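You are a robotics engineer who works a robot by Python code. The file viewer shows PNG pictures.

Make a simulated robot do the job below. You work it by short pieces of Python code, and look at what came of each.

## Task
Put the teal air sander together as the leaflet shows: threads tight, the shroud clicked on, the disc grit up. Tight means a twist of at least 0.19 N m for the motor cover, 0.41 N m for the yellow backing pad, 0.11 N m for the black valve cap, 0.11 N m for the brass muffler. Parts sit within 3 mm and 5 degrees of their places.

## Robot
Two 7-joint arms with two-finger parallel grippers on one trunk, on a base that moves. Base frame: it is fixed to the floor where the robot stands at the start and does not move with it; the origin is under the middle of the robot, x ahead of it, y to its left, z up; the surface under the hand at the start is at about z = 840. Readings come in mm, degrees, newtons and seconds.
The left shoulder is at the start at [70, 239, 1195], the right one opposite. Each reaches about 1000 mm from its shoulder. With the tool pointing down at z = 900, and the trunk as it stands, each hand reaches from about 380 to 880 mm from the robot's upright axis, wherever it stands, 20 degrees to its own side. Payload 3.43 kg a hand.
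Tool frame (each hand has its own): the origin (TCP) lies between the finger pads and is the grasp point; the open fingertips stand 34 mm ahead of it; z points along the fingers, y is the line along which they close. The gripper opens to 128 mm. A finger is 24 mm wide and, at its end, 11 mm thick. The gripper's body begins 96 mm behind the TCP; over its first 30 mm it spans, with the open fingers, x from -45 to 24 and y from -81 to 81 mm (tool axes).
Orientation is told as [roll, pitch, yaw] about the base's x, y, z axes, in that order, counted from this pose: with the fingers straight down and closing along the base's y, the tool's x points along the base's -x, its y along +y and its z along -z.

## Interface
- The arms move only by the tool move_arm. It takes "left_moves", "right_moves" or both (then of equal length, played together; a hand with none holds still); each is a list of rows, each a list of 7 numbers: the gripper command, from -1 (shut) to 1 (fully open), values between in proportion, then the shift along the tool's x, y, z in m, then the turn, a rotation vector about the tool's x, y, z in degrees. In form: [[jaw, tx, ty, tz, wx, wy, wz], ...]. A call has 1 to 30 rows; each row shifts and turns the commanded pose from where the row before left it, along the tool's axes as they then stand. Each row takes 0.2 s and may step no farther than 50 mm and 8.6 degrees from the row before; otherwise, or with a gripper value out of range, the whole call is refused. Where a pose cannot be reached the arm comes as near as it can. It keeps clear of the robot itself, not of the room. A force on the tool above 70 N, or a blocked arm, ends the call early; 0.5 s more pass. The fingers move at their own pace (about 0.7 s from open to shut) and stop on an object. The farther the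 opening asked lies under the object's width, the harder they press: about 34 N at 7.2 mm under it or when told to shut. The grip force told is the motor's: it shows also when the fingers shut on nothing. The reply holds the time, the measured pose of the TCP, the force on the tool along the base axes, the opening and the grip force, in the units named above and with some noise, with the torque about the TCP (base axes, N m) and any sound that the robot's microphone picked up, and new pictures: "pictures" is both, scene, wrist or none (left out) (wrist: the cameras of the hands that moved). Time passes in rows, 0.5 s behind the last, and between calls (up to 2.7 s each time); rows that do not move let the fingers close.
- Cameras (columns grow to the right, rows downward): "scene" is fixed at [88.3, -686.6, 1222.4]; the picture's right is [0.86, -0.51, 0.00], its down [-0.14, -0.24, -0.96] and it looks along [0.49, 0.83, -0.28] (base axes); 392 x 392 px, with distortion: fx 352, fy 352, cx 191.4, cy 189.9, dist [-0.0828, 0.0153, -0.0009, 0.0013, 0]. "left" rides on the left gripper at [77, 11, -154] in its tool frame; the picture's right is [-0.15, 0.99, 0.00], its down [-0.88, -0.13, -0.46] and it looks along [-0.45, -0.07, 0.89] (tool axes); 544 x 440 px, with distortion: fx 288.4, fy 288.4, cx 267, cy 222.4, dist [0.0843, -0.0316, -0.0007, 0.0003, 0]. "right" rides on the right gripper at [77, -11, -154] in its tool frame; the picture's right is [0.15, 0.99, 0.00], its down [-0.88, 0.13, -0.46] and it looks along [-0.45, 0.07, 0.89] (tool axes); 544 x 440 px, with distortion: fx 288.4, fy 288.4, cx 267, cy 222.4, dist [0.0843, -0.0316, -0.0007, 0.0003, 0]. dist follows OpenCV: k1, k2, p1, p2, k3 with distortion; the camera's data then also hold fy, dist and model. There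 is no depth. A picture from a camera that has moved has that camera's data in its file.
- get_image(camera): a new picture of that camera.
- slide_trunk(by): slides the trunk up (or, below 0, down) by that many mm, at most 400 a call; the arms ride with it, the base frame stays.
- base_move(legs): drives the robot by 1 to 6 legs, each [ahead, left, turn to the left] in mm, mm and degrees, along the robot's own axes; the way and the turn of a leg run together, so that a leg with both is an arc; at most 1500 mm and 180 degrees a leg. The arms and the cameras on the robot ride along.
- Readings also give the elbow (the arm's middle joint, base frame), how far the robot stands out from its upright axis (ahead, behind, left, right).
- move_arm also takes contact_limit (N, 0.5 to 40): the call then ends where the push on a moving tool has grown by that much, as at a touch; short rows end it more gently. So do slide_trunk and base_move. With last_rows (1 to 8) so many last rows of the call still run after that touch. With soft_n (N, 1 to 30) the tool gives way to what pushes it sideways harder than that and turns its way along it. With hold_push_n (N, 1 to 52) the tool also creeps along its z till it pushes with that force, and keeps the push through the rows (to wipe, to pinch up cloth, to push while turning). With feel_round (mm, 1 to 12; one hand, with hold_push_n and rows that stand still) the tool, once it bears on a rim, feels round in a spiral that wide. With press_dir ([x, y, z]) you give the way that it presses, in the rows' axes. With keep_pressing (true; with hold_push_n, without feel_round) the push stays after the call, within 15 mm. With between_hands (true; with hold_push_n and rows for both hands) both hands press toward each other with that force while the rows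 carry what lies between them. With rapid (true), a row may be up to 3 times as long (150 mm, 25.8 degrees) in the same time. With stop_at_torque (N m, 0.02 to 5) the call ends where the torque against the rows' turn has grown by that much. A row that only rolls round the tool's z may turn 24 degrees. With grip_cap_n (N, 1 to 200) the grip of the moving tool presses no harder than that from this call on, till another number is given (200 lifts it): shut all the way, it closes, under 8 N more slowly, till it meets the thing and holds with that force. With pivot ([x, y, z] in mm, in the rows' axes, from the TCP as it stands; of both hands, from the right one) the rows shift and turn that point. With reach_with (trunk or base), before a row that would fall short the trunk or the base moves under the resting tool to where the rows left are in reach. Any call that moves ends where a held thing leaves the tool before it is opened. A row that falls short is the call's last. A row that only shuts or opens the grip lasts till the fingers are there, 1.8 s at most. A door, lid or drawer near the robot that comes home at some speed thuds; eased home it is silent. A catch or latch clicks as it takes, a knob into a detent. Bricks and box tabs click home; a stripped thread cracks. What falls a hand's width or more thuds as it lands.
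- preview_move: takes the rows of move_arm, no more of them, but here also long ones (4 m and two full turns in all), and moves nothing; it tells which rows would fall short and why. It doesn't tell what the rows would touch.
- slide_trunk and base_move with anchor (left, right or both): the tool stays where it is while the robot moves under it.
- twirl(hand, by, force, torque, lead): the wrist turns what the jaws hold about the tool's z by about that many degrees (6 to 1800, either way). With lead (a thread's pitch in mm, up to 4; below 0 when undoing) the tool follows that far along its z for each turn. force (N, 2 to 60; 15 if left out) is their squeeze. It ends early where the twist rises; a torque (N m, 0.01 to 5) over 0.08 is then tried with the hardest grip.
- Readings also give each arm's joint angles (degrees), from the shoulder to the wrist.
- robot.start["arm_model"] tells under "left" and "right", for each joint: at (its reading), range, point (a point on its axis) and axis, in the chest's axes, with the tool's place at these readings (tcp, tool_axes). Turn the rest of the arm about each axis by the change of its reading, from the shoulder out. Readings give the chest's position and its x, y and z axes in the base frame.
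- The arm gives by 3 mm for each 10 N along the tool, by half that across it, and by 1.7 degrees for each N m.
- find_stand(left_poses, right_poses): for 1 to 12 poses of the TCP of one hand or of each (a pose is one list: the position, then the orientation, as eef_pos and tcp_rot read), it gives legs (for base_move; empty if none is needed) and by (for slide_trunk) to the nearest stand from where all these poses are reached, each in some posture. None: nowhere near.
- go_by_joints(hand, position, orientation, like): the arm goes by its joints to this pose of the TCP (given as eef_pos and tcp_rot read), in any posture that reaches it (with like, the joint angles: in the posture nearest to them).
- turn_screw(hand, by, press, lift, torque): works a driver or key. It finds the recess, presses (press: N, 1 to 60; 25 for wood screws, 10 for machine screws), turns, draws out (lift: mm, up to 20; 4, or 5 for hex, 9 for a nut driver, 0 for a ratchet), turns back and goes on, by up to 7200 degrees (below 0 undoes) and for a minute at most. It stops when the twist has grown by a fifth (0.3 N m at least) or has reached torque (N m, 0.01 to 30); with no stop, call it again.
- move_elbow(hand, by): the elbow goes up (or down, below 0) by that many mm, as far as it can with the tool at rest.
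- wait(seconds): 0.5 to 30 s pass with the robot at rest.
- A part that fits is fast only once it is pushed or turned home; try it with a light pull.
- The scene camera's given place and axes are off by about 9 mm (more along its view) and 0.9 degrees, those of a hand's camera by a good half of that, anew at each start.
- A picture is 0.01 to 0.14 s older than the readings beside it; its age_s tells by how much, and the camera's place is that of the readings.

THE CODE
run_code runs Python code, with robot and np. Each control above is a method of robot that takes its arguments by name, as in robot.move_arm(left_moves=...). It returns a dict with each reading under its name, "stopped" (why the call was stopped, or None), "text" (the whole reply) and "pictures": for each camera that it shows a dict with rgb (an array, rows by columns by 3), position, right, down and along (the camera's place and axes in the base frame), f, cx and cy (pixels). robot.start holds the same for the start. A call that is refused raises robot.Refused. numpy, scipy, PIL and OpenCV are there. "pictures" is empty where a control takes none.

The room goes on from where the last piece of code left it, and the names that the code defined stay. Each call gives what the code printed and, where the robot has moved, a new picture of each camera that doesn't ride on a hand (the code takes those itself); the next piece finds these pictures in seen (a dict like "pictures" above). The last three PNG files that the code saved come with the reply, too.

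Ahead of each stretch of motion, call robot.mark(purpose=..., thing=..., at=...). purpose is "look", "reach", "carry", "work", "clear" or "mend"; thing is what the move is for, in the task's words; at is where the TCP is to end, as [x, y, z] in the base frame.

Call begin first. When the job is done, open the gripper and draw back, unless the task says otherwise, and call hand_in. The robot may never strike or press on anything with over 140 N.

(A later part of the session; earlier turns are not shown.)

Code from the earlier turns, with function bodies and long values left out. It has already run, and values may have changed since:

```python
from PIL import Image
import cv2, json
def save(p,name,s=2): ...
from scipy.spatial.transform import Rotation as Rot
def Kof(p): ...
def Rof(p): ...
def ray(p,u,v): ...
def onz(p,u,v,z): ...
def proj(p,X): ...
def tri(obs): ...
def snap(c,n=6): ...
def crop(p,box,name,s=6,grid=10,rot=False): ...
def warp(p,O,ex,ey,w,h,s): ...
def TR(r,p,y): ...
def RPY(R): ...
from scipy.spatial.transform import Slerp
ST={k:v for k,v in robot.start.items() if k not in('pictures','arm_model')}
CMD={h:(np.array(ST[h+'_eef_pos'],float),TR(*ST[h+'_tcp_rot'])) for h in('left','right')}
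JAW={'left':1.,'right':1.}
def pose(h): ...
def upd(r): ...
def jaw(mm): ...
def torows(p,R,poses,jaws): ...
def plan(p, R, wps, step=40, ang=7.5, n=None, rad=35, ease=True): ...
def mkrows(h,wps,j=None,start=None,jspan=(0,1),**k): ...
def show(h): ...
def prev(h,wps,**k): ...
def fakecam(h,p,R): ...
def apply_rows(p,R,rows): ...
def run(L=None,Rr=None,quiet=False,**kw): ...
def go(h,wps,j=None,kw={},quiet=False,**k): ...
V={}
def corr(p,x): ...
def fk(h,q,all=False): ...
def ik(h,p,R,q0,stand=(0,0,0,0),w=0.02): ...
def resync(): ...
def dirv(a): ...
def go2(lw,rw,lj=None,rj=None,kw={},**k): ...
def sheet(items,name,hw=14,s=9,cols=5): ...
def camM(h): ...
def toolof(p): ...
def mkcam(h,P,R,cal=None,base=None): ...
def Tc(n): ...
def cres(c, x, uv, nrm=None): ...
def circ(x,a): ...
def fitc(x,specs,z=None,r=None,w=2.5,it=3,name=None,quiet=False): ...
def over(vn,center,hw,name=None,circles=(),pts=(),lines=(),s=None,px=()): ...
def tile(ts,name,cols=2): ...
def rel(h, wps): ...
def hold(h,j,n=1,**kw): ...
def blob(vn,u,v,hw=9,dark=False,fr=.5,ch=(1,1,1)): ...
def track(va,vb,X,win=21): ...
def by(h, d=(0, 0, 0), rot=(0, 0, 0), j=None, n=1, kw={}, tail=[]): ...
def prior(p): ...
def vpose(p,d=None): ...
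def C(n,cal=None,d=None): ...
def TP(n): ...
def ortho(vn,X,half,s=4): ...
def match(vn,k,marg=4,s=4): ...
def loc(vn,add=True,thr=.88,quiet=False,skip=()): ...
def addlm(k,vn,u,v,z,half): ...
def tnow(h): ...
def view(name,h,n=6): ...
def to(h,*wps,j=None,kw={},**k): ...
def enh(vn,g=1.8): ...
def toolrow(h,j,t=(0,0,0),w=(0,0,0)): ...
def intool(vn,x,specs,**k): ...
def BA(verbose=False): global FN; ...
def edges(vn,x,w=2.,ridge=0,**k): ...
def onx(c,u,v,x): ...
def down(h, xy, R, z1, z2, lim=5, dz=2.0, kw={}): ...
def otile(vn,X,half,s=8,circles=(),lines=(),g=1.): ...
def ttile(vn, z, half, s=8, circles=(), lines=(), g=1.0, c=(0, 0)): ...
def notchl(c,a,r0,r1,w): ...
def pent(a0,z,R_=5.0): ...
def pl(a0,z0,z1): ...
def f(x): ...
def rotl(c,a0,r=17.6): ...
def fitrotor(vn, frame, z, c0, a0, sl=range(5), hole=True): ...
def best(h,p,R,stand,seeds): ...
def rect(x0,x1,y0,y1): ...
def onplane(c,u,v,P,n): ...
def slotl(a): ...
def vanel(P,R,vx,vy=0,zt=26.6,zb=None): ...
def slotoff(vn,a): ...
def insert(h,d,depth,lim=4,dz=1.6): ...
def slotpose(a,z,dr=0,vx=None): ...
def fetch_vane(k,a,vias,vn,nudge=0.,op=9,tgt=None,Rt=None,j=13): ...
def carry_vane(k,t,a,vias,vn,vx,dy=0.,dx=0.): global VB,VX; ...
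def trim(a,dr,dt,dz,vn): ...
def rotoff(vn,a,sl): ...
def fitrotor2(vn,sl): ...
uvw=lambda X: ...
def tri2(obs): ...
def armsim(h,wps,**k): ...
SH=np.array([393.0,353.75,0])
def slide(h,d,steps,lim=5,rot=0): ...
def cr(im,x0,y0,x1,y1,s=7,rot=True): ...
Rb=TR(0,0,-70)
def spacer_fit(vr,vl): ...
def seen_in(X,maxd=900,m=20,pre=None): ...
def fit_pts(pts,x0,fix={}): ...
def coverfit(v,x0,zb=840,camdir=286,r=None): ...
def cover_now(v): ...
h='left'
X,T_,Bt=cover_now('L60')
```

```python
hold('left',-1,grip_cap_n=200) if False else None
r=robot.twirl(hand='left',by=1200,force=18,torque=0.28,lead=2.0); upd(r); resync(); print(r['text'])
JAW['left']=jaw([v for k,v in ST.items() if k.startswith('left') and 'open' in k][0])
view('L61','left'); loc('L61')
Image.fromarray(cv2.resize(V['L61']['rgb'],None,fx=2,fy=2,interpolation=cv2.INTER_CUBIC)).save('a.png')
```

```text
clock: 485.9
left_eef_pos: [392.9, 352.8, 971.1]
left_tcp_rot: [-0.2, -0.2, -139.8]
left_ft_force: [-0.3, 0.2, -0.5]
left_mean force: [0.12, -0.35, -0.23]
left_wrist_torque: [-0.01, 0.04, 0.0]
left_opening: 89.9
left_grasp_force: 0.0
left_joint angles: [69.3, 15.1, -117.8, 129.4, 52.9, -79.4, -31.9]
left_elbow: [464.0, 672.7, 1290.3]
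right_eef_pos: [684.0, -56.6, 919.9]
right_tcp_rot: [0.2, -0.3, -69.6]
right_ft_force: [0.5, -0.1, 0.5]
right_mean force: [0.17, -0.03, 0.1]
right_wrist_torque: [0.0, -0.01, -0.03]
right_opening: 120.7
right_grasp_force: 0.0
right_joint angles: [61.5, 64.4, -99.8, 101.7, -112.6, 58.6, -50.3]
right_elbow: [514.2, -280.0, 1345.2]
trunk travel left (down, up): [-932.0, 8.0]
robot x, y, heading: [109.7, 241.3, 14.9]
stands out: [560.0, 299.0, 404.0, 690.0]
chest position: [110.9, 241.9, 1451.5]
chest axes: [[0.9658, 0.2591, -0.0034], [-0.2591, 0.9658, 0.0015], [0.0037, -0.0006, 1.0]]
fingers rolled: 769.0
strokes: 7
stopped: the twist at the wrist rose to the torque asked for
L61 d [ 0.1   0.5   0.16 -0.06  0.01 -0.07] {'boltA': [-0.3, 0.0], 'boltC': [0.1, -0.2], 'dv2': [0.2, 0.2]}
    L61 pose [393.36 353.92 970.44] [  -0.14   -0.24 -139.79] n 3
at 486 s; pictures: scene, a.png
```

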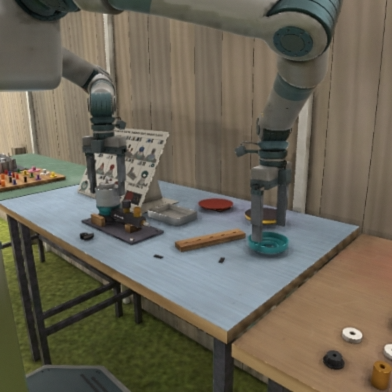

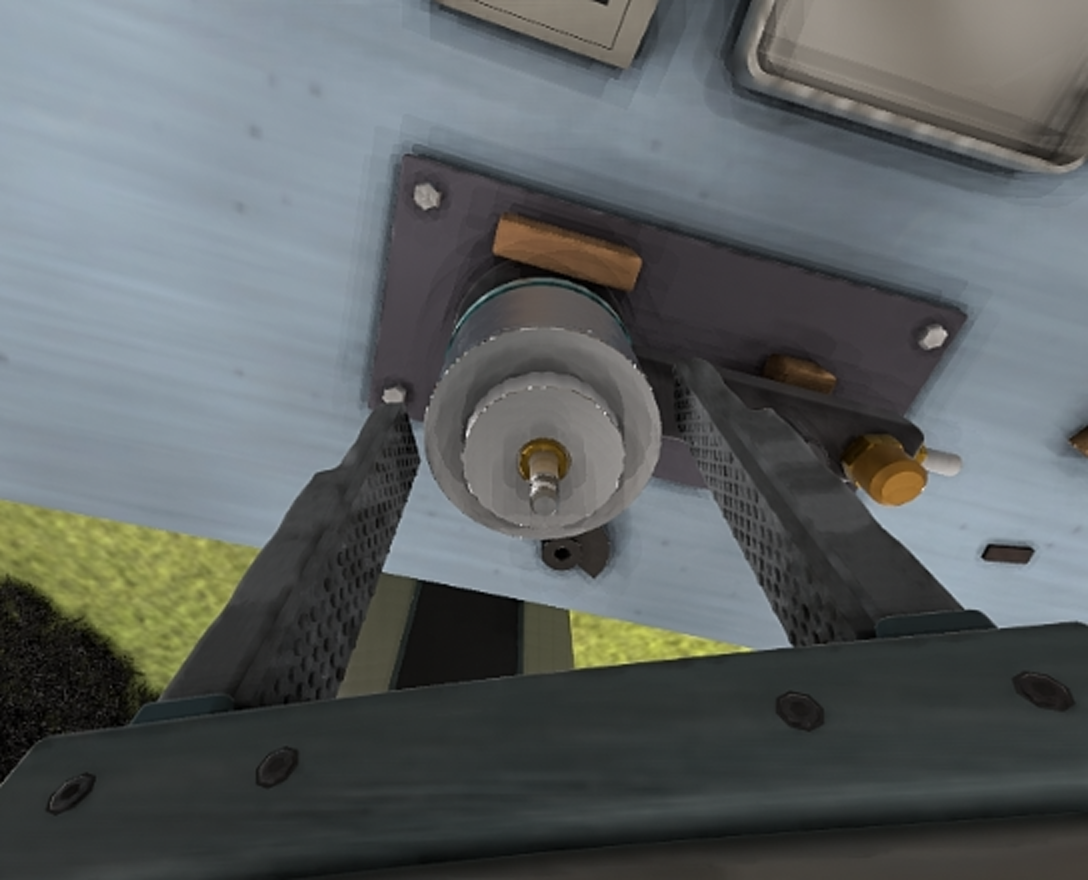

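```python
P,Rt=TP('L61')
a=fitc([393.2,353.9,960,37],{'L61':dict(n=72)},r=37,w=2); CT=a.copy()
hh=fitc([393.2,353.9,a[2]+12.5,7.95],{'L61':dict(n=48)},z=a[2]+12.5,w=1.5)
def Rside(az,dn):
    z=np.cos(np.radians(dn))*dirv(az)+np.array([0,0,-np.sin(np.radians(dn))]); x=dirv(az+90); return np.c_[x,np.cross(z,x),z]
R0=CMD['left'][1]
for az,dn,p in((-67,8,[297,482,992]),):
    Ro=Rside(az,dn); mid=Slerp([0,1],Rot.from_matrix([R0,Ro]))([.3,.8]).as_matrix()
    lw=[([393,354,1040],R0),([352,440,1050],mid[0]),([305,480,1010],mid[1]),(p,Ro)]
    print(RPY(Ro)); armsim('left',lw,rad=20); prev('left',lw,rad=20)
    cam=np.array(p)+Ro@[77,11,-154]; print('cam',cam,'tips',np.array(p)+34*Ro[:,2])
```

```text
[392.79 353.56 958.95  37.  ] rms {'L61': (66, 0.19)}
 [392.99 353.55 971.45   8.13] rms {'L61': (43, 0.11)}
[  82.    0. -157.]
[393. 353. 993.] [  71.   15. -116.  132.   55.  -81.  -31.] 0.0 [ 476.  673. 1302.] forearm axis to leaflet 217 hand to leaflet 154 max u 584
[ 392.  355. 1031.] [  74.   15. -113.  136.   60.  -83.  -29.] 0.0 [ 484.  675. 1326.] forearm axis to leaflet 235 hand to leaflet 172 max u 584
[ 383.  375. 1042.] [  74.   22. -114.  142.   53.  -81.  -30.] 0.0 [ 460.  718. 1328.] forearm axis to leaflet 241 hand to leaflet 184 max u 577
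[ 371.  400. 1045.] [  65.   34. -107.  144.   48.  -79.  -43.] 15.8 [ 389.  781. 1291.] forearm axis to leaflet 234 hand to leaflet 192 max u 567
[ 359.  426. 1048.] [ 43.  47. -83. 144.  49. -78. -67.] 31.5 [ 256.  828. 1227.] forearm axis to leaflet 295 hand to leaflet 199 max u 559
[ 348.  443. 1047.] [ 18.  53. -56. 144.  51. -72. -88.] 32.8 [ 134.  833. 1195.] forearm axis to leaflet 339 hand to leaflet 204 max u 550
[ 340.  450. 1040.] [   0.   55.  -41.  144.   51.  -63. -100.] 22.4 [  55.  826. 1192.] forearm axis to leaflet 338 hand to leaflet 207 max u 541
[ 332.  457. 1033.] [  -9.   59.  -37.  144.   51.  -51. -107.] 6.2 [  15.  833. 1216.] forearm axis to leaflet 338 hand to leaflet 210 max u 533
[ 323.  464. 1026.] [ -14.   64.  -38.  141.   56.  -36. -116.] 0.0 [  -1.  849. 1249.] forearm axis to leaflet 338 hand to leaflet 214 max u 525
[ 315.  471. 1019.] [ -14.   68.  -42.  135.   74.  -22. -137.] 0.0 [  -2.  862. 1275.] forearm axis to leaflet 340 hand to leaflet 218 max u 518
[ 307.  478. 1011.] [ -27.   63.  -28.  129.  104.  -27. -171.] 0.0 [ -44.  835. 1255.] forearm axis to leaflet 342 hand to leaflet 224 max u 511
[ 302.  481. 1004.] [ -31.   10.   21.  123.   90.  -94. -172.] 5.3 [ -87.  526. 1076.] forearm axis to leaflet 346 hand to leaflet 229 max u 508
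[299. 482. 996.] [ -23.   -2.   33.  119.   90. -113. -172.] 23.1 [ -21.  454. 1047.] forearm axis to leaflet 351 hand to leaflet 235 max u 506
[297. 482. 992.] [ -22.   -3.   34.  116.   92. -115. -172.] 29.9 [ -14.  452. 1045.] forearm axis to leaflet 354 hand to leaflet 239 max u 505
14 rows
left hand would fall short: row 4, 5, 6, 7, 8, 9, 10, 11, 12, 13, 14 (row 4: joint 4 at its end (1 is at the shoulder); short by 17.0 mm and 4.0 degrees; another posture of the arm reaches the last pose; with reach_with the robot looks for a place from which the rows are in reach)
cam [ 308.89  651.06 1024.33] tips [310.16 451.01 987.27]
at 486 s; pictures: scene
```

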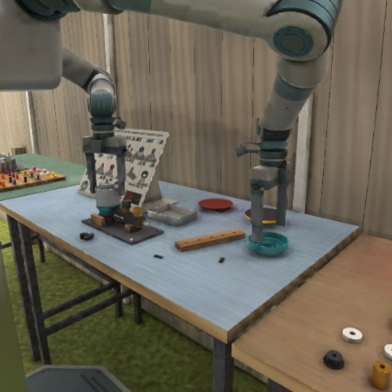

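```python
print([j['range'] for j in robot.start['arm_model']['left']['joints']] if 'joints' in robot.start['arm_model']['left'] else robot.start['arm_model']['left'])
def Robs(az,dn,roll):
    z=np.cos(np.radians(dn))*dirv(az)+np.array([0,0,-np.sin(np.radians(dn))]); s=dirv(az+90); up=np.cross(z,s)
    x=np.cos(np.radians(roll))*up+np.sin(np.radians(roll))*s; return np.c_[x,np.cross(z,x),z]
st=(*ST['robot x, y, heading'],ST['chest position'][2]-1195.6); q0=np.array(ST['left_joint angles'])
tgt=np.array([SH[0],SH[1],995.]); res=[]
for az in(-95,-80,-65,-50):
  for dn in(5,15,25,35):
    for roll in(60,90,120,150,180):
        Ro=Robs(az,dn,roll)
        # target 8 deg off the tool axis toward -x, 300 mm from the camera
        d=Ro@np.array([-np.sin(np.radians(8)),0,np.cos(np.radians(8))]); cam=tgt-305*d; p=cam-Ro@[77,11,-154]
        mid=Slerp([0,1],Rot.from_matrix([R0,Ro]))([.35]).as_matrix()[0]
        m=(np.array([393,354,1040.])+p)/2+[25,10,15]
        lw=[([393,354,1040],R0),(m,mid),(p,Ro)]; q=q0.copy(); E=0; q6=99; Q=[]
        for pp,RR in plan(*CMD['left'],lw,rad=20)[0]:
            q,e_,el=ik('left',pp,RR,q,st); E=max(E,e_); q6=min(q6,abs(q[5])); Q.append(q)
        Q=np.array(Q)
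        tips=np.array([p+Ro@np.array([sx*12,sy*15,34]) for sx in(-1,1) for sy in(-1,1)])
        res.append((az,dn,roll,round(E),round(q6),round(Q[:,3].max()),len(Q),p.round(),cam.round(),q.round(),el.round(),round(np.linalg.norm(tips[:,:2]-SH[:2],axis=1).min())))
for r_ in res:
    if r_[3]<3: print(*r_)
```

```text
{'at': [98.18, 56.87, -70.55, 97.09, 98.29, -115.27, 42.87], 'range': [[-66.0, 170.0], [-23.0, 147.0], [-147.0, 147.0], [2.0, 144.0], [-164.0, 164.0], [-115.0, 115.0], [-172.0, 172.0]], 'point': [[64.6, 161.7, 0.9], [64.6, 237.9, 1.0], [134.1, 345.5, 11.4], [320.1, 579.8, 50.3], [411.7, 538.5, 101.1], [562.7, 397.7, 199.8], [563.1, 397.8, 144.8]], 'axis': [[0.0, -1.0, -0.0013], [-0.1467, -0.0013, 0.9892], [-0.5406, -0.8373, -0.0813], [0.4141, -0.1808, -0.8921], [-0.66, 0.6153, -0.4311], [-0.68, -0.7332, -0.0055], [-0.0071, -0.0009, 1.0]], 'slides': [False, False, False, False, False, False, False], 'tcp': [564.4, 397.9, -36.2], 'tool_axes': [[-1.0, -0.0004, -0.0071], [-0.0004, 1.0, 0.0009], [0.0071, 0.0009, -1.0]]}
-95 5 60 0 2 142 18 [382. 505. 981.] [ 456.  648. 1042.] [  66.   47. -138.   91.   12.   63. -101.] [ 303.  848. 1306.] 116
-95 5 120 0 29 139 15 [ 371.  503. 1016.] [ 456.  652. 1000.] [  10.   53.  -48.   98.  137.  -73. -172.] [ 101.  826. 1186.] 114
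-95 5 150 0 40 138 15 [ 379.  501. 1032.] [441. 655. 985.] [  36.   60.  -84.  100.  156.  -62. -156.] [ 167.  870. 1258.] 112
-95 5 180 0 48 137 16 [ 395.  499. 1042.] [420. 657. 979.] [  38.   59.  -85.  100.  157.  -62. -125.] [ 178.  870. 1261.] 110
-95 15 60 0 3 142 17 [ 382.  505. 1007.] [ 455.  636. 1094.] [  76.   51. -142.  102.    7.   49.  -96.] [ 296.  869. 1359.] 114
-95 15 120 0 32 140 13 [ 370.  497. 1041.] [ 456.  647. 1053.] [  31.   63.  -75.  109.  141.  -55. -172.] [ 140.  878. 1270.] 108
-95 15 150 0 40 138 13 [ 378.  492. 1057.] [ 440.  652. 1038.] [  43.   64.  -89.  111.  147.  -51. -145.] [ 166.  887. 1298.] 101
-95 15 180 0 47 137 15 [ 394.  488. 1067.] [ 419.  655. 1032.] [  44.   63.  -87.  111.  146.  -52. -112.] [ 174.  885. 1295.] 98
-95 25 90 0 21 142 14 [ 371.  495. 1048.] [ 459.  623. 1123.] [  -1.   49.  -23.  117.  108.  -78. -172.] [  64.  800. 1160.] 104
-95 25 120 0 32 141 12 [ 369.  487. 1065.] [ 454.  632. 1103.] [  54.   67.  -98.  120.  136.  -42. -163.] [ 172.  899. 1333.] 99
-95 25 150 0 39 139 12 [ 377.  479. 1080.] [ 439.  640. 1089.] [  53.   66.  -95.  121.  134.  -43. -128.] [ 174.  898. 1332.] 88
-95 25 180 0 44 137 14 [ 392.  474. 1089.] [ 418.  644. 1084.] [ 52.  65. -91. 121. 132. -44. -95.] [ 182.  895. 1325.] 84
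-95 35 90 0 26 143 13 [ 370.  484. 1071.] [ 457.  597. 1168.] [  59.   67.  -99.  127.  117.  -39. -172.] [ 178.  902. 1348.] 94
-95 35 120 0 34 142 11 [ 368.  473. 1086.] [ 452.  609. 1151.] [  66.   67. -107.  129.  117.  -36. -140.] [ 192.  904. 1365.] 87
-95 35 150 0 38 140 11 [ 376.  463. 1100.] [ 438.  619. 1138.] [  64.   66. -101.  131.  114.  -38. -104.] [ 195.  901. 1358.] 72
-95 35 180 0 40 138 13 [ 391.  456. 1108.] [ 417.  624. 1133.] [ 63.  64. -97. 130. 113. -40. -71.] [ 206.  898. 1351.] 67
-80 5 90 0 3 144 15 [333. 494. 997.] [ 383.  657. 1021.] [  58.   59. -132.  105.   18.   50.  -81.] [ 212.  882. 1306.] 115
-80 5 120 0 13 142 15 [ 333.  492. 1016.] [ 377.  658. 1000.] [ -14.   53.  -29.  108.  135.  -61. -172.] [  -1.  803. 1184.] 114
-80 5 150 0 25 140 15 [ 341.  492. 1032.] [361. 657. 985.] [  21.   67.  -78.  110.  164.  -47. -167.] [  94.  879. 1271.] 112
-80 5 180 0 35 138 17 [ 357.  494. 1042.] [340. 654. 979.] [  23.   67.  -78.  110.  164.  -47. -135.] [ 102.  880. 1274.] 110
-80 15 120 0 11 143 13 [ 334.  486. 1041.] [ 378.  653. 1053.] [   4.   68.  -53.  119.  139.  -41. -172.] [  49.  872. 1270.] 108
-80 15 150 0 24 141 14 [ 343.  484. 1057.] [ 362.  654. 1038.] [  31.   72.  -86.  121.  154.  -34. -155.] [ 101.  896. 1314.] 101
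-80 15 180 0 31 138 16 [ 359.  484. 1067.] [ 340.  652. 1032.] [  33.   71.  -84.  121.  153.  -34. -121.] [ 108.  896. 1313.] 98
-80 25 150 0 22 142 13 [ 345.  471. 1080.] [ 364.  642. 1089.] [  46.   74.  -96.  131.  131.  -24. -127.] [ 116.  906. 1345.] 88
-80 25 180 0 25 139 15 [ 361.  470. 1089.] [ 342.  641. 1084.] [ 46.  73. -93. 131. 129. -25. -92.] [ 124.  905. 1342.] 84
-80 35 150 2 21 144 11 [ 348.  455. 1100.] [ 367.  622. 1138.] [  64.   72. -110.  140.   89.  -21.  -79.] [ 154.  910. 1371.] 72
-80 35 180 0 25 141 14 [ 365.  452. 1108.] [ 346.  621. 1133.] [  60.   71. -102.  140.   90.  -25.  -47.] [ 157.  908. 1361.] 67
-65 5 150 0 4 144 16 [ 307.  474. 1032.] [284. 638. 985.] [  57.   64. -140.  118.   43.   45.  -49.] [ 179.  894. 1319.] 112
-65 5 180 0 19 141 18 [ 322.  480. 1042.] [264. 630. 979.] [ -13.   66.  -47.  119.  164.  -35. -140.] [  -0.  855. 1259.] 110
-65 15 180 0 13 142 17 [ 326.  471. 1067.] [ 265.  628. 1032.] [  -1.   74.  -59.  130.  159.  -19. -131.] [  28.  883. 1305.] 98
-65 25 180 0 1 144 16 [ 333.  457. 1089.] [ 270.  618. 1084.] [  51.   76. -112.  140.   63.    1.  -30.] [ 105.  909. 1360.] 84
-50 5 180 1 1 144 19 [ 292.  457. 1042.] [197. 587. 979.] [ 13.  70. -96. 125.  48.  36. -30.] [  53.  879. 1283.] 110
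at 486 s; pictures: none, as the robot has not moved
```

```python
Ro=Robs(-85,8,155); d=Ro@np.array([-np.sin(np.radians(11)),0,np.cos(np.radians(11))]); cam=tgt-328*d; p=cam-Ro@[77,11,-154]
mid=Slerp([0,1],Rot.from_matrix([R0,Ro]))([.35]).as_matrix()[0]; m=(np.array([393,354,1040.])+p)/2+[25,10,15]
lw=[([393,354,1035],R0),(m,mid),(p,Ro)]; OBS2=(p.copy(),Ro.copy())
armsim('left',lw,rad=20); prev('left',lw,rad=20)
tips=np.array([p+Ro@np.array([sx*12,sy*50,34]) for sx in(-1,1) for sy in(-1,1)]); print('cam',cam,'tips',tips,np.linalg.norm(tips[:,:2]-SH[:2],axis=1))
print('body low',min((p+Ro@np.array(t))[2] for t in([24,81,-96],[24,-81,-96],[110,35,-150],[110,-35,-150])))
loc('R91')
sp=lambda pol:{'R91':dict(ch=[0,pol,pol*.5]),'R62':dict(ch=[0,pol,pol*.5]),'R58':dict(ch=[0,pol,pol*.5],arc=[(0,150),(270,359)])}
ri=fitc([683,-55,868,49],{v:dict(pol=1,n=72) for v in('R91','R62')},w=3,it=4)
ci=fitc([683,-55,853,25],{v:dict(ch=[-1,1,0],n=72) for v in('R91',)},z=853,w=3,it=4)
ts=[over(v,[683,-55,860],int(hw),s=s,circles=[ri,ci]) for v,hw,s in(('R91',78,4),('R58',90,3),('R62',100,3))]
tile(ts,'d.png',3)
```

```text
[393. 353. 992.] [  71.   15. -117.  132.   55.  -80.  -31.] 0.0 [ 476.  673. 1302.] forearm axis to leaflet 217 hand to leaflet 153 max u 584
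[ 393.  355. 1027.] [  74.   15. -114.  135.   59.  -82.  -29.] 0.0 [ 485.  675. 1327.] forearm axis to leaflet 236 hand to leaflet 169 max u 585
[ 395.  372. 1038.] [  75.   22. -113.  138.   59.  -76.  -33.] 0.0 [ 460.  722. 1335.] forearm axis to leaflet 247 hand to leaflet 160 max u 596
[ 397.  393. 1041.] [  75.   31. -112.  138.   59.  -68.  -39.] 0.0 [ 421.  773. 1343.] forearm axis to leaflet 262 hand to leaflet 144 max u 610
[ 399.  414. 1044.] [  75.   40. -112.  138.   61.  -60.  -46.] 0.0 [ 376.  817. 1350.] forearm axis to leaflet 263 hand to leaflet 128 max u 623
[ 402.  436. 1047.] [  75.   47. -112.  136.   67.  -51.  -56.] 0.0 [ 332.  850. 1360.] forearm axis to leaflet 245 hand to leaflet 113 max u 634
[ 400.  450. 1047.] [  74.   53. -113.  134.   75.  -43.  -66.] 0.0 [ 294.  871. 1363.] forearm axis to leaflet 229 hand to leaflet 103 max u 638
[ 395.  459. 1044.] [  72.   57. -113.  131.   84.  -37.  -78.] 0.0 [ 263.  884. 1361.] forearm axis to leaflet 215 hand to leaflet 101 max u 636
[ 390.  468. 1041.] [  68.   61. -111.  128.   97.  -33.  -93.] 0.0 [ 232.  892. 1353.] forearm axis to leaflet 203 hand to leaflet 104 max u 632
[ 385.  477. 1039.] [  61.   64. -106.  124.  112.  -33. -109.] 0.0 [ 202.  896. 1341.] forearm axis to leaflet 192 hand to leaflet 113 max u 628
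[ 380.  486. 1036.] [  53.   66. -100.  121.  126.  -35. -124.] 0.0 [ 176.  897. 1327.] forearm axis to leaflet 186 hand to leaflet 128 max u 622
[ 375.  495. 1033.] [  46.   67.  -94.  116.  139.  -39. -137.] 0.0 [ 156.  895. 1314.] forearm axis to leaflet 184 hand to leaflet 140 max u 614
[ 370.  504. 1031.] [  40.   67.  -90.  112.  149.  -44. -147.] 0.0 [ 141.  891. 1302.] forearm axis to leaflet 188 hand to leaflet 144 max u 606
[ 365.  513. 1028.] [  34.   67.  -87.  107.  158.  -49. -155.] 0.0 [ 131.  887. 1290.] forearm axis to leaflet 198 hand to leaflet 151 max u 596
[ 363.  517. 1027.] [  32.   66.  -86.  105.  162.  -52. -158.] 0.0 [ 128.  885. 1283.] forearm axis to leaflet 204 hand to leaflet 154 max u 592
15 rows
every row is in reach
cam [390.87 681.55 983.64] tips [[ 315.22  480.38 1011.82]
 [ 406.02  482.42 1053.67]
 [ 325.06  484.28  990.28]
 [ 415.86  486.32 1032.13]] [148.61 129.33 147.15 134.52]
body low 934.2154683668041
R91 d [ 0.12 -0.72  0.08 -0.01  0.    0.02] {'dv': [-0.0, 0.0]}
    R91 pose [684.59 -57.13 920.23] [  0.19  -0.3  -69.64] n 1
 [683.96 -55.29 866.87  48.91] rms {'R91': (68, 0.1), 'R62': (43, 0.3)}
 [683.43 -54.37 853.    24.04] rms {'R91': (71, 0.1)}
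at 486 s; pictures: scene, d.png
```

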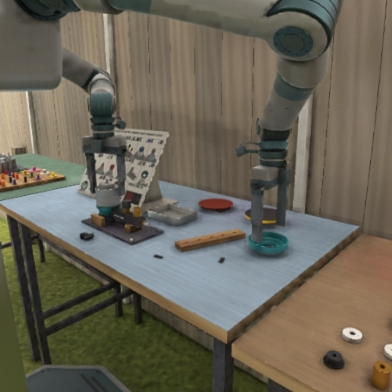

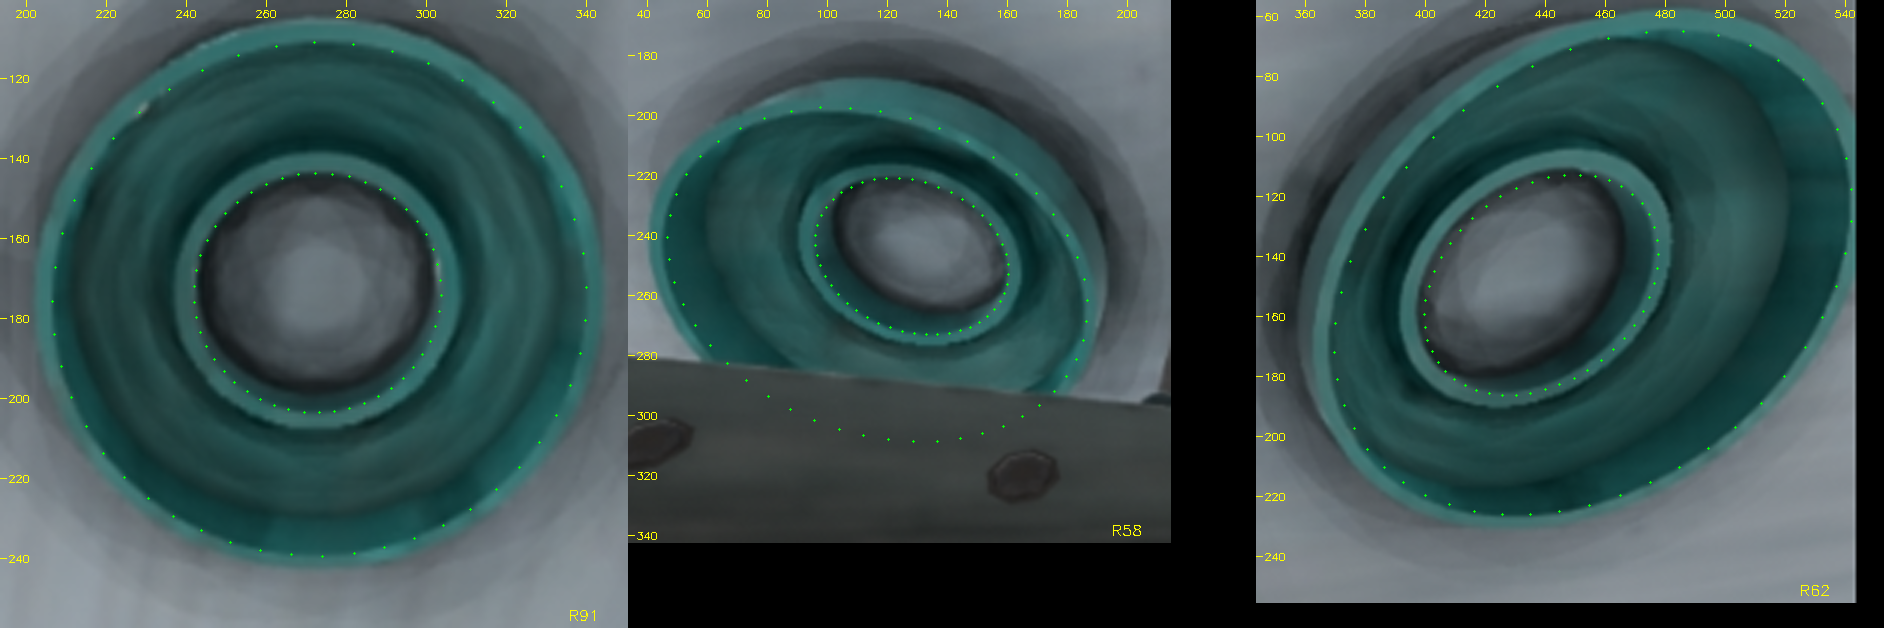

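```python
Ro=Robs(-85,11,155); d=Ro@np.array([-np.sin(np.radians(11)),0,np.cos(np.radians(11))]); cam=tgt-330*d; p=cam-Ro@[77,11,-154]
mid=Slerp([0,1],Rot.from_matrix([R0,Ro]))([.35]).as_matrix()[0]; m=(np.array([393,354,1040.])+p)/2+[22,10,12]
lw=[([393,354,1035],R0),(m,mid),(p,Ro)]; OBS2=(p.copy(),Ro.copy()); print(p,cam)
Lr=mkrows('left',rel('left',lw),jaw(104),rad=20); n=len(Lr)
Rr_=mkrows('right',rel('right',[([683.9,-55.3,884.5],Rb)]),jaw(116),n=6); Rr_=[[JAW['right'],0,0,0,0,0,0]]*(n-6)+Rr_
txt=robot.preview_move(left_moves=Lr,right_moves=Rr_)['text']; print(txt)
if 'every row is in reach' in txt:
    robot.mark(purpose='reach',thing='shroud',at=[683.9,-55.3,884.5])
    run(Lr,Rr_)
    view('R92','right'); view('L62','left'); loc('R92'); loc('L62')
    x,t=intool('R92',[683.9,-55.3,867,48.9],dict(pol=1,n=72),r=48.9,w=3,it=4); print(x,t)
    x,t=intool('R92',[683.9,-55.3,867,48.9],dict(pol=1,n=72),z=867,w=3,it=4); print(x,t)
    Image.fromarray(cv2.resize(V['L62']['rgb'],None,fx=2,fy=2,interpolation=cv2.INTER_CUBIC)).save('a.png')
    Image.fromarray(cv2.resize(V['R92']['rgb'],None,fx=2,fy=2,interpolation=cv2.INTER_CUBIC)).save('b.png')
```

```text
[ 362.76  517.01 1035.35] [ 390.85  683.69 1000.79]
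every row is in reach
left pos [ 361.8  517.  1033.7] rot [  65.2  -62.7 -152.8] F [0.4, 0.1, -0.1] T [0.01, 0.0, 0.01] open 102.7 grip 0.0 q [32.3, 67.5, -83.0, 108.7, 156.5, -48.9, -152.2] stop None
   err [-0.49  1.1  -2.3 ]
right pos [682.8 -55.  884.7] rot [  0.1  -0.3 -70.2] F [0.1, -0.7, 0.1] T [-0.01, 0.01, -0.02] open 116.6 grip 0.1 q [58.3, 61.8, -100.2, 97.2, -113.6, 55.3, -50.4] stop None
   err [-0.49  0.44  0.52]
    ["left joints allow a turn about the tool's z of: [60.0, -330.0]", "right joints allow a turn about the tool's z of: [230.0, -120.0]"]
R92 d [-0.06 -0.79  0.21 -0.01  0.01  0.02] {'dv': [-0.0, 0.0]}
    R92 pose [682.51 -55.78 885.03] [  0.05  -0.34 -70.17] n 1
L62 d [-0.38  0.13 -0.1   0.01  0.01 -0.02] {'cw': [-0.1, 0.0]}
    L62 pose [ 361.37  517.4  1033.16] [  65.26  -62.69 -152.9 ] n 1
[683.72 -55.48 867.32  48.9 ] [-0.02  1.22 17.71]
[683.79 -55.6  867.    48.99] [-0.16  1.25 18.03]
at 490 s; pictures: scene, a.png, b.png
```

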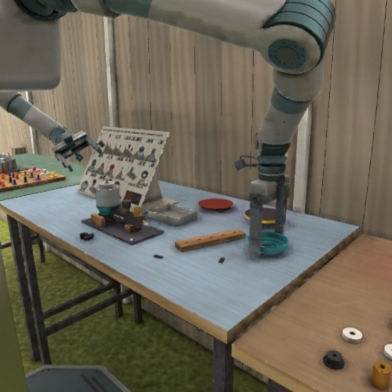

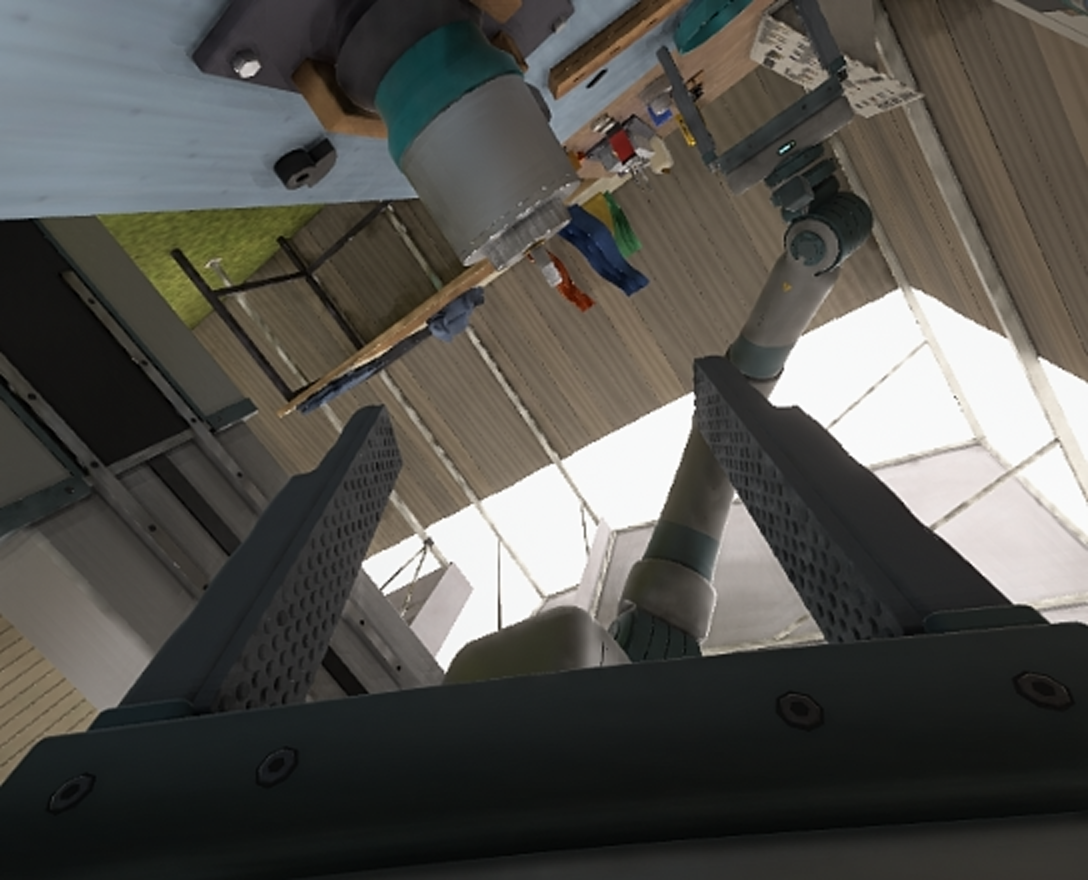

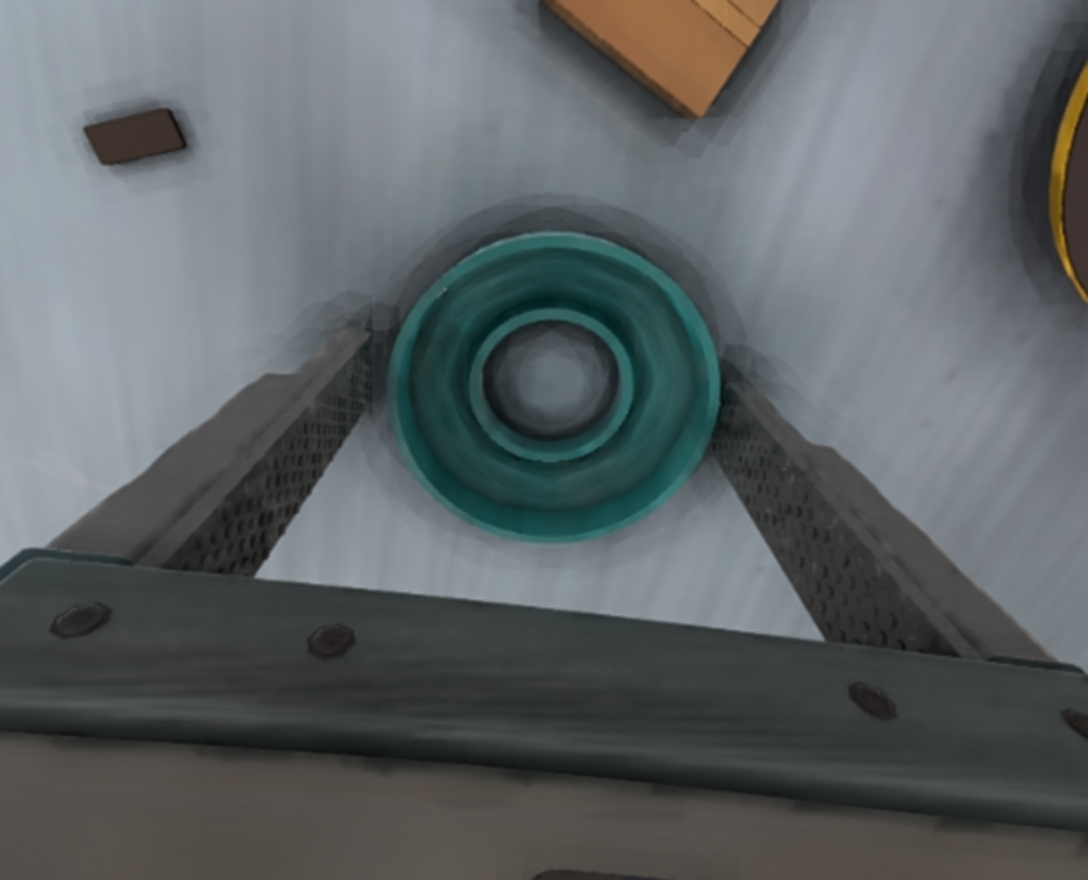

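```python
def side(v,zc,hw,hh,s=8,hl=(),vl=(),g=1.,c=None):
    c=np.array(SH if c is None else c,float); dv=c[:2]-C(v)['position'][:2]; dv/=np.linalg.norm(dv); ex=np.array([dv[1],-dv[0],0])
    t=warp(C(v),np.array([c[0],c[1],zc+hh])-hw*ex,ex,[0,0,-1],2*hw,2*hh,s); t=np.ascontiguousarray((255*(t/255.)**(1/g)).astype(np.uint8))
    for z in range(int(np.ceil((zc-hh)/5)*5),int(zc+hh),5):
        Y=int((zc+hh-z)*s); cv2.line(t,(0,Y),(8 if z%10 else 14,Y),(255,255,0),1)
        if z%10==0: cv2.putText(t,str(z),(16,Y+4),0,.4,(255,255,0),1)
    for z in hl: Y=int((zc+hh-z)*s); [cv2.circle(t,(X,Y),1,(0,255,0),-1) for X in range(0,t.shape[1],12)]
    for x_ in vl: X=int((hw+x_)*s); [cv2.circle(t,(X,Y),1,(0,255,0),-1) for Y in range(0,t.shape[0],12)]
    cv2.putText(t,v,(t.shape[1]-50,15),0,.5,(255,255,0),1); return t
run(Rr=[toolrow('right',jaw(110),(0,1.3,0)),[-1,0,0,0,0,0,0]],grip_cap_n=200)
view('R93','right'); loc('R93',quiet=True)
x,t=intool('R93',[683.9,-55.3,867,48.9],dict(pol=1,n=72),r=48.9,w=3,it=4); print(x,t); TS=t.copy(); print(RPY(TP('R93')[1]))
x2,t2=intool('R93',[683.9,-55.3,852,24.05],dict(ch=[-1,1,0],n=72),r=24.05,w=3,it=4); print(x2,t2)
Image.fromarray(side('L62',950,75,62,s=7,vl=(-37,37,0),hl=(971.5,959,905.6,994.2),g=1.3)).save('a.png')
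off=Rb@np.array([t[0],t[1],0])
wps=[([680,-50,935],Rb),([520,200,1045],Rb),([400,347,1060],Rb),([SH[0]-off[0],SH[1]-off[1],1046],Rb)]
prev('right',wps,rad=40)
```

```text
right pos [685.6 -54.4 884.5] rot [  0.1  -0.2 -70.1] F [-0.4, -0.2, 0.3] T [-0.02, -0.01, -0.02] open 102.4 grip 33.9 q [58.3, 61.7, -100.1, 96.9, -113.2, 55.1, -50.9] stop None
   err [1.09 0.59 0.31]
    ["right joints allow a turn about the tool's z of: [230.0, -120.0]"]
[684.24 -55.39 868.    48.9 ] [ 0.1  -0.03 17.61]
[  0.1   -0.19 -70.13]
[683.6  -54.46 853.6   24.05] [ 1.24 -0.33 32.01]
16 rows
every row is in reach
at 491 s; pictures: scene, a.png
```

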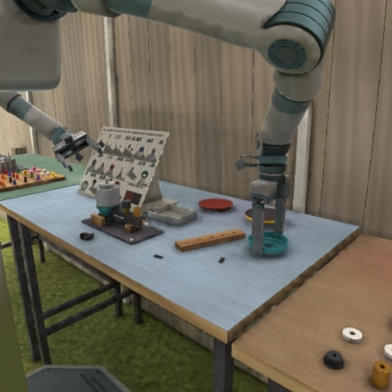

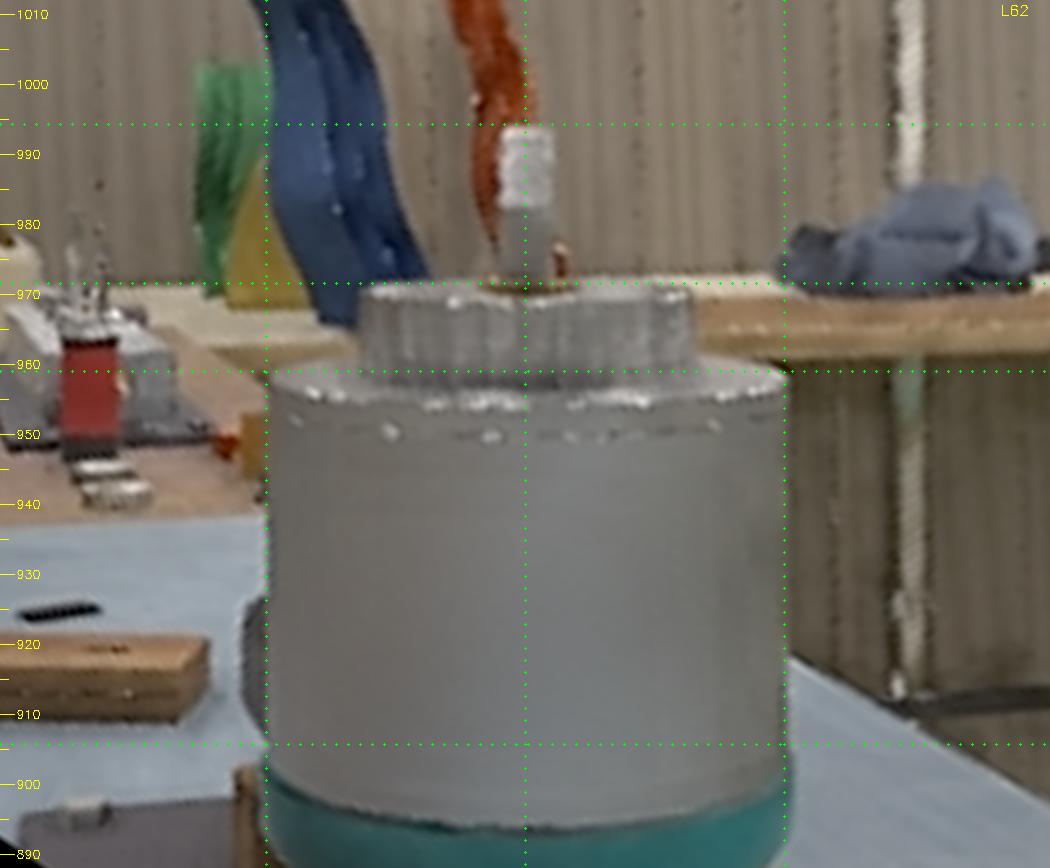

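```python
robot.mark(purpose='carry',thing='shroud',at=[393,353.7,1004])
wps=[([680,-50,935],Rb),([520,200,1048],Rb),([396,351,1062],Rb),([393.0-off[0],353.7-off[1],1024],Rb)]
for p,R_ in plan(*CMD['right'],wps,rad=15)[0][-7:]: print(p)
to('right',*wps,rad=15)
view('R94','right'); view('L63','left'); loc('R94'); V['L63']['d']=V['L62']['d'].copy(); 
P,Rt=TP('R94'); X=P+Rt@TS
x,t=intool('R94',[X[0],X[1],X[2],48.9],dict(pol=1,n=72),z=X[2],w=2,it=3); print(x,t)
Image.fromarray(side('L63',985,75,45,s=7,vl=(-51.5,51.5,0,-24,24),hl=(971.5,959,X[2]),g=1.3)).save('a.png')
Image.fromarray(cv2.resize(V['R94']['rgb'],None,fx=2,fy=2,interpolation=cv2.INTER_CUBIC)).save('b.png')
```

```text
[ 501.82  222.13 1050.05]
[ 477.97  251.18 1052.75]
[ 454.12  280.23 1055.44]
[ 430.26  309.28 1058.13]
[ 406.41  338.33 1060.83]
[ 394.36  352.45 1040.87]
[ 393.06  353.61 1024.  ]
    ["right joints allow a turn about the tool's z of: [160.0, -230.0]"]
right pos [ 395.   354.5 1023.1] rot [ -0.2   0.3 -69.7] F [0.1, -0.8, 0.0] T [0.02, 0.01, -0.01] open 102.4 grip 34.3 q [60.3, 9.5, -98.8, 127.6, -121.6, 97.2, 23.0] stop None
   miss [ 1.11  1.21 -0.94]
R94 d [-0.01 -0.09  0.63 -0.02 -0.01  0.04] {'boltA': [-0.2, 0.1], 'boltB': [0.2, 0.1], 'boltD': [-0.1, 0.1], 'boltC': [0.1, -0.2]}
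    R94 pose [ 394.15  354.74 1023.69] [ -0.18   0.19 -69.65] n 4
[ 393.93  354.98 1006.08   48.79] [ 0.25 -0.07 17.61]
at 496 s; pictures: scene, a.png, b.png
```

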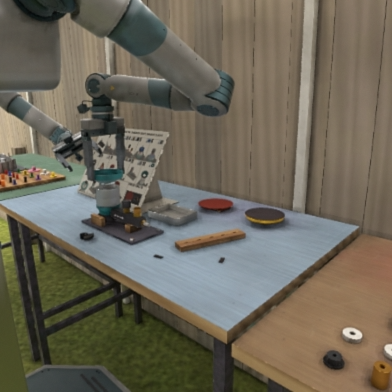

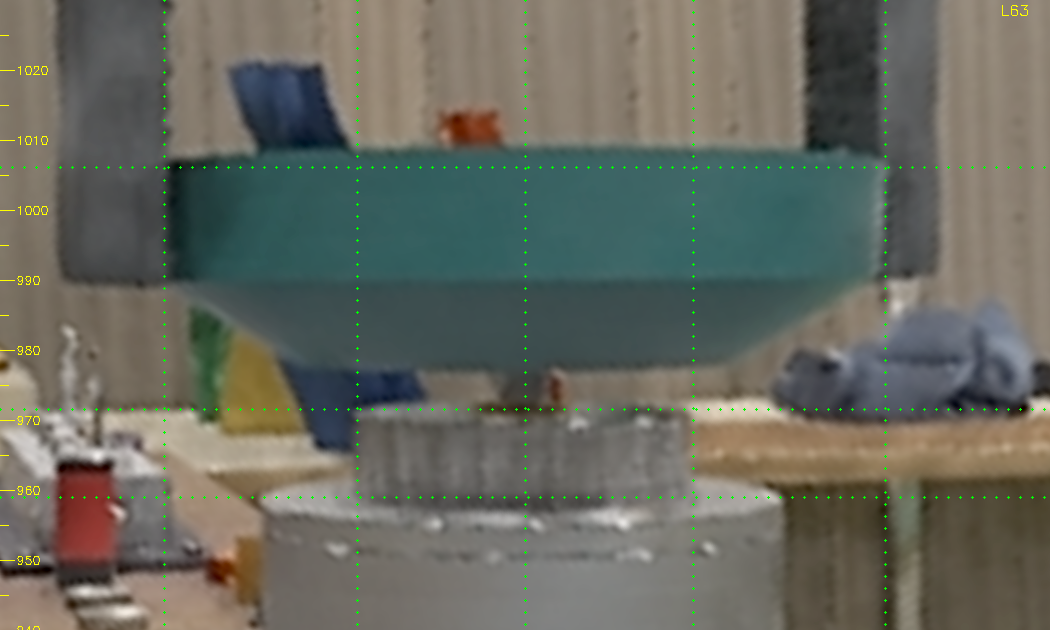

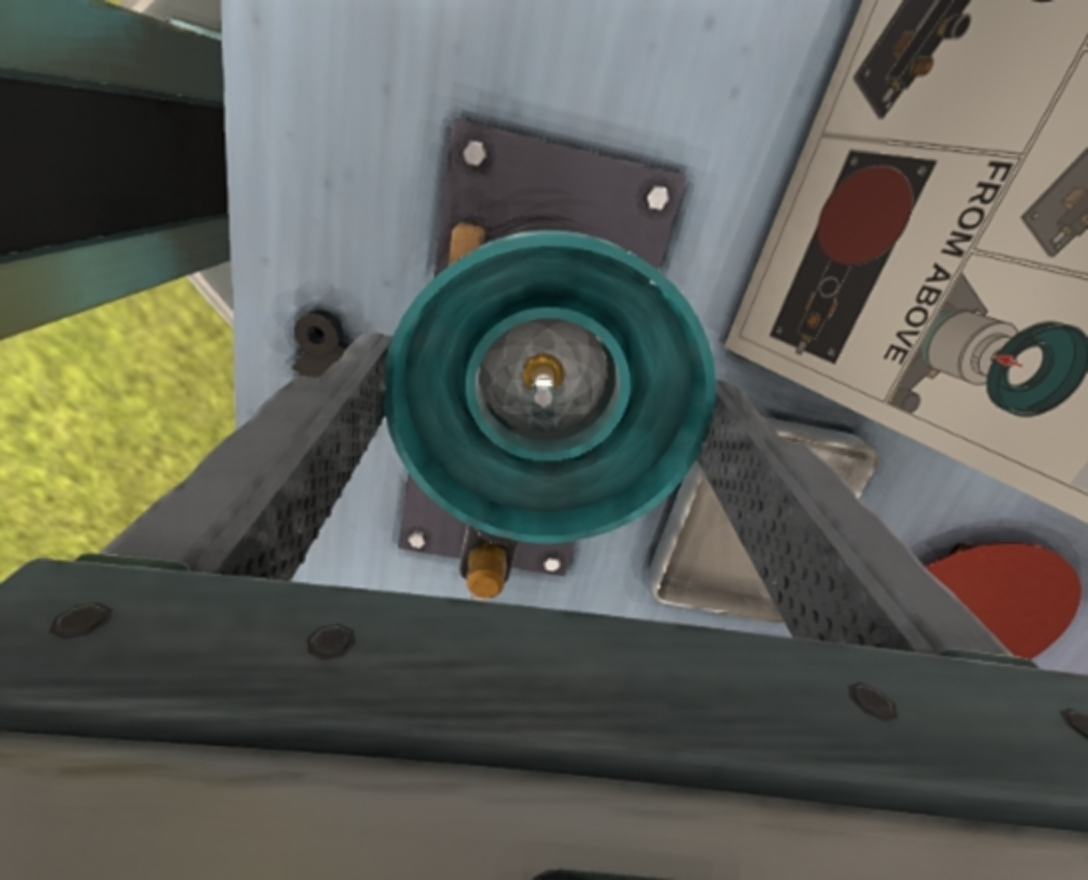

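```python
def lview(name,ref='L62'):
    view(name,'left'); rgb=V[name]['rgb']; V[name]={k:(v.copy() if hasattr(v,'copy') else v) for k,v in V[ref].items()}; V[name]['rgb']=rgb; V[name]['clock']=None
by('right',[-1.0,-1.35,-4],kw=dict(contact_limit=6))
view('R95','right'); lview('L64'); loc('R95')
P,Rt=TP('R95'); X=P+Rt@TS
x,t=intool('R95',[X[0],X[1],X[2],48.9],dict(pol=1,n=72),z=X[2],w=2,it=3); print(x,t)
Image.fromarray(side('L64',985,75,45,s=7,vl=(-51.5,51.5,0,-24,24),hl=(971.5,959,X[2]),g=1.3)).save('a.png')
Image.fromarray(otile('R95',[SH[0],SH[1],971.5],36,s=9,circles=[[392.9,353.6,971.5,23.5],[392.9,353.6,971.5,8]],g=1.4)).save('b.png')
```

```text
right pos [ 394.   354.  1020.6] rot [ -0.1   0.3 -69.7] F [-0.2, 0.0, -1.2] T [0.02, 0.02, -0.01] open 102.4 grip 33.5 q [60.0, 9.7, -99.1, 127.5, -122.1, 96.9, 22.9] stop None
   err [1.68 1.3  2.02]
    ["right joints allow a turn about the tool's z of: [160.0, -230.0]"]
R95 d [ 0.11 -0.13 -0.2   0.01 -0.01  0.01] {'boltA': [0.0, 0.1], 'boltB': [0.2, -0.1], 'boltD': [-0.1, -0.2], 'boltC': [-0.1, 0.2]}
    R95 pose [ 393.82  353.52 1020.4 ] [ -0.11   0.25 -69.76] n 4
[ 393.62  353.81 1002.79   48.78] [ 0.27 -0.05 17.61]
at 497 s; pictures: scene, a.png, b.png
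```

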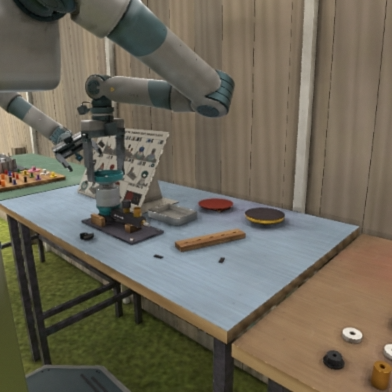

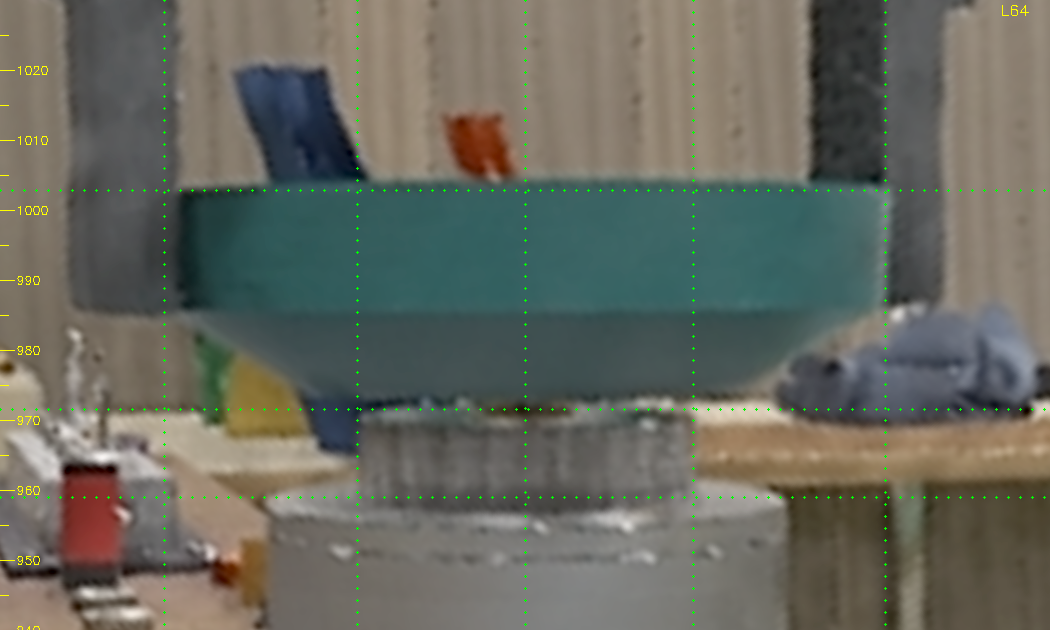

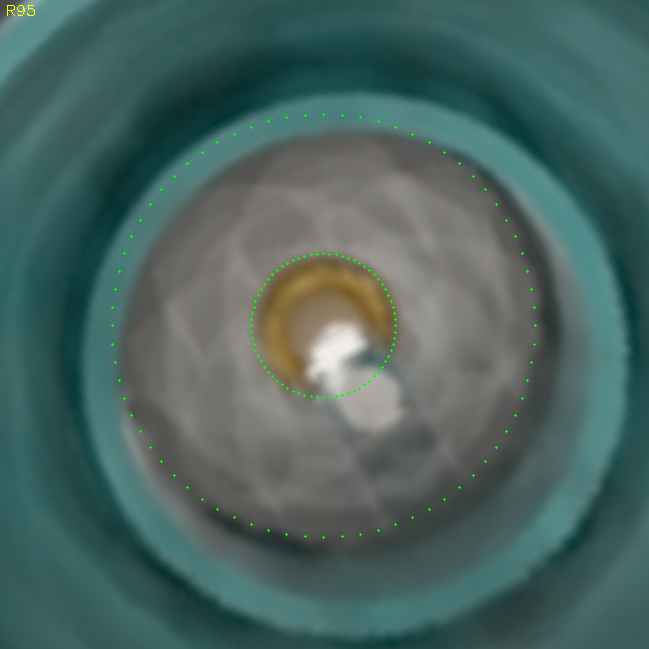

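```python
p,R_=CMD['right']; R2=Rot.from_rotvec([0.1,-0.3,0],degrees=True).as_matrix()@R_; d=np.array([-0.5,-0.1,0])
poses=[(p+d-[0,0,z],R2) for z in np.arange(0,19.6,1.5)]
r=run(Rr=torows(p,R_,poses,[-1]*len(poses)),contact_limit=7)
view('R96','right'); lview('L65'); loc('R96')
P,Rt=TP('R96'); X=P+Rt@TS; print('rim',X,'bottom',X[2]-27.3)
Image.fromarray(side('L65',975,75,45,s=7,vl=(-51.5,51.5,0,-24,24),hl=(971.5,959,X[2]),g=1.3)).save('a.png')
Image.fromarray(otile('R96',[SH[0],SH[1],971.5],36,s=9,circles=[[392.9,353.6,971.5,23.5],[392.9,353.6,971.5,8]],g=1.4)).save('b.png')
```

```text
right pos [ 391.8  353.3 1004.6] rot [  0.   -0.1 -69.8] F [-1.0, -2.0, -1.0] T [-0.09, 0.12, 0.01] open 102.4 grip 33.9 q [59.0, 9.8, -100.4, 126.1, -123.9, 96.0, 22.1] stop stopped in row 14 (right hand): the force on the tool changed by as much as was asked; the commanded pose now lies on the row's line, as far along as the tool got
   err [0. 0. 0.]
    ["right joints allow a turn about the tool's z of: [160.0, -230.0]", 'heard: snap', "stopped in row 14 (right hand): the force on the tool changed by as much as was asked; the commanded pose now lies on the row's line, as far along as the tool got"]
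R96 d [ 1.11  0.18 -0.01  0.   -0.04  0.01] {'boltA': [0.0, 0.1], 'boltB': [-0.0, -0.1], 'boltD': [0.1, 0.1], 'boltC': [-0.0, -0.2]}
    R96 pose [ 393.16  353.56 1004.63] [ -0.    -0.11 -69.77] n 4
rim [393.11 353.61 987.02] bottom 959.7202885527875
at 500 s; pictures: scene, a.png, b.png
```

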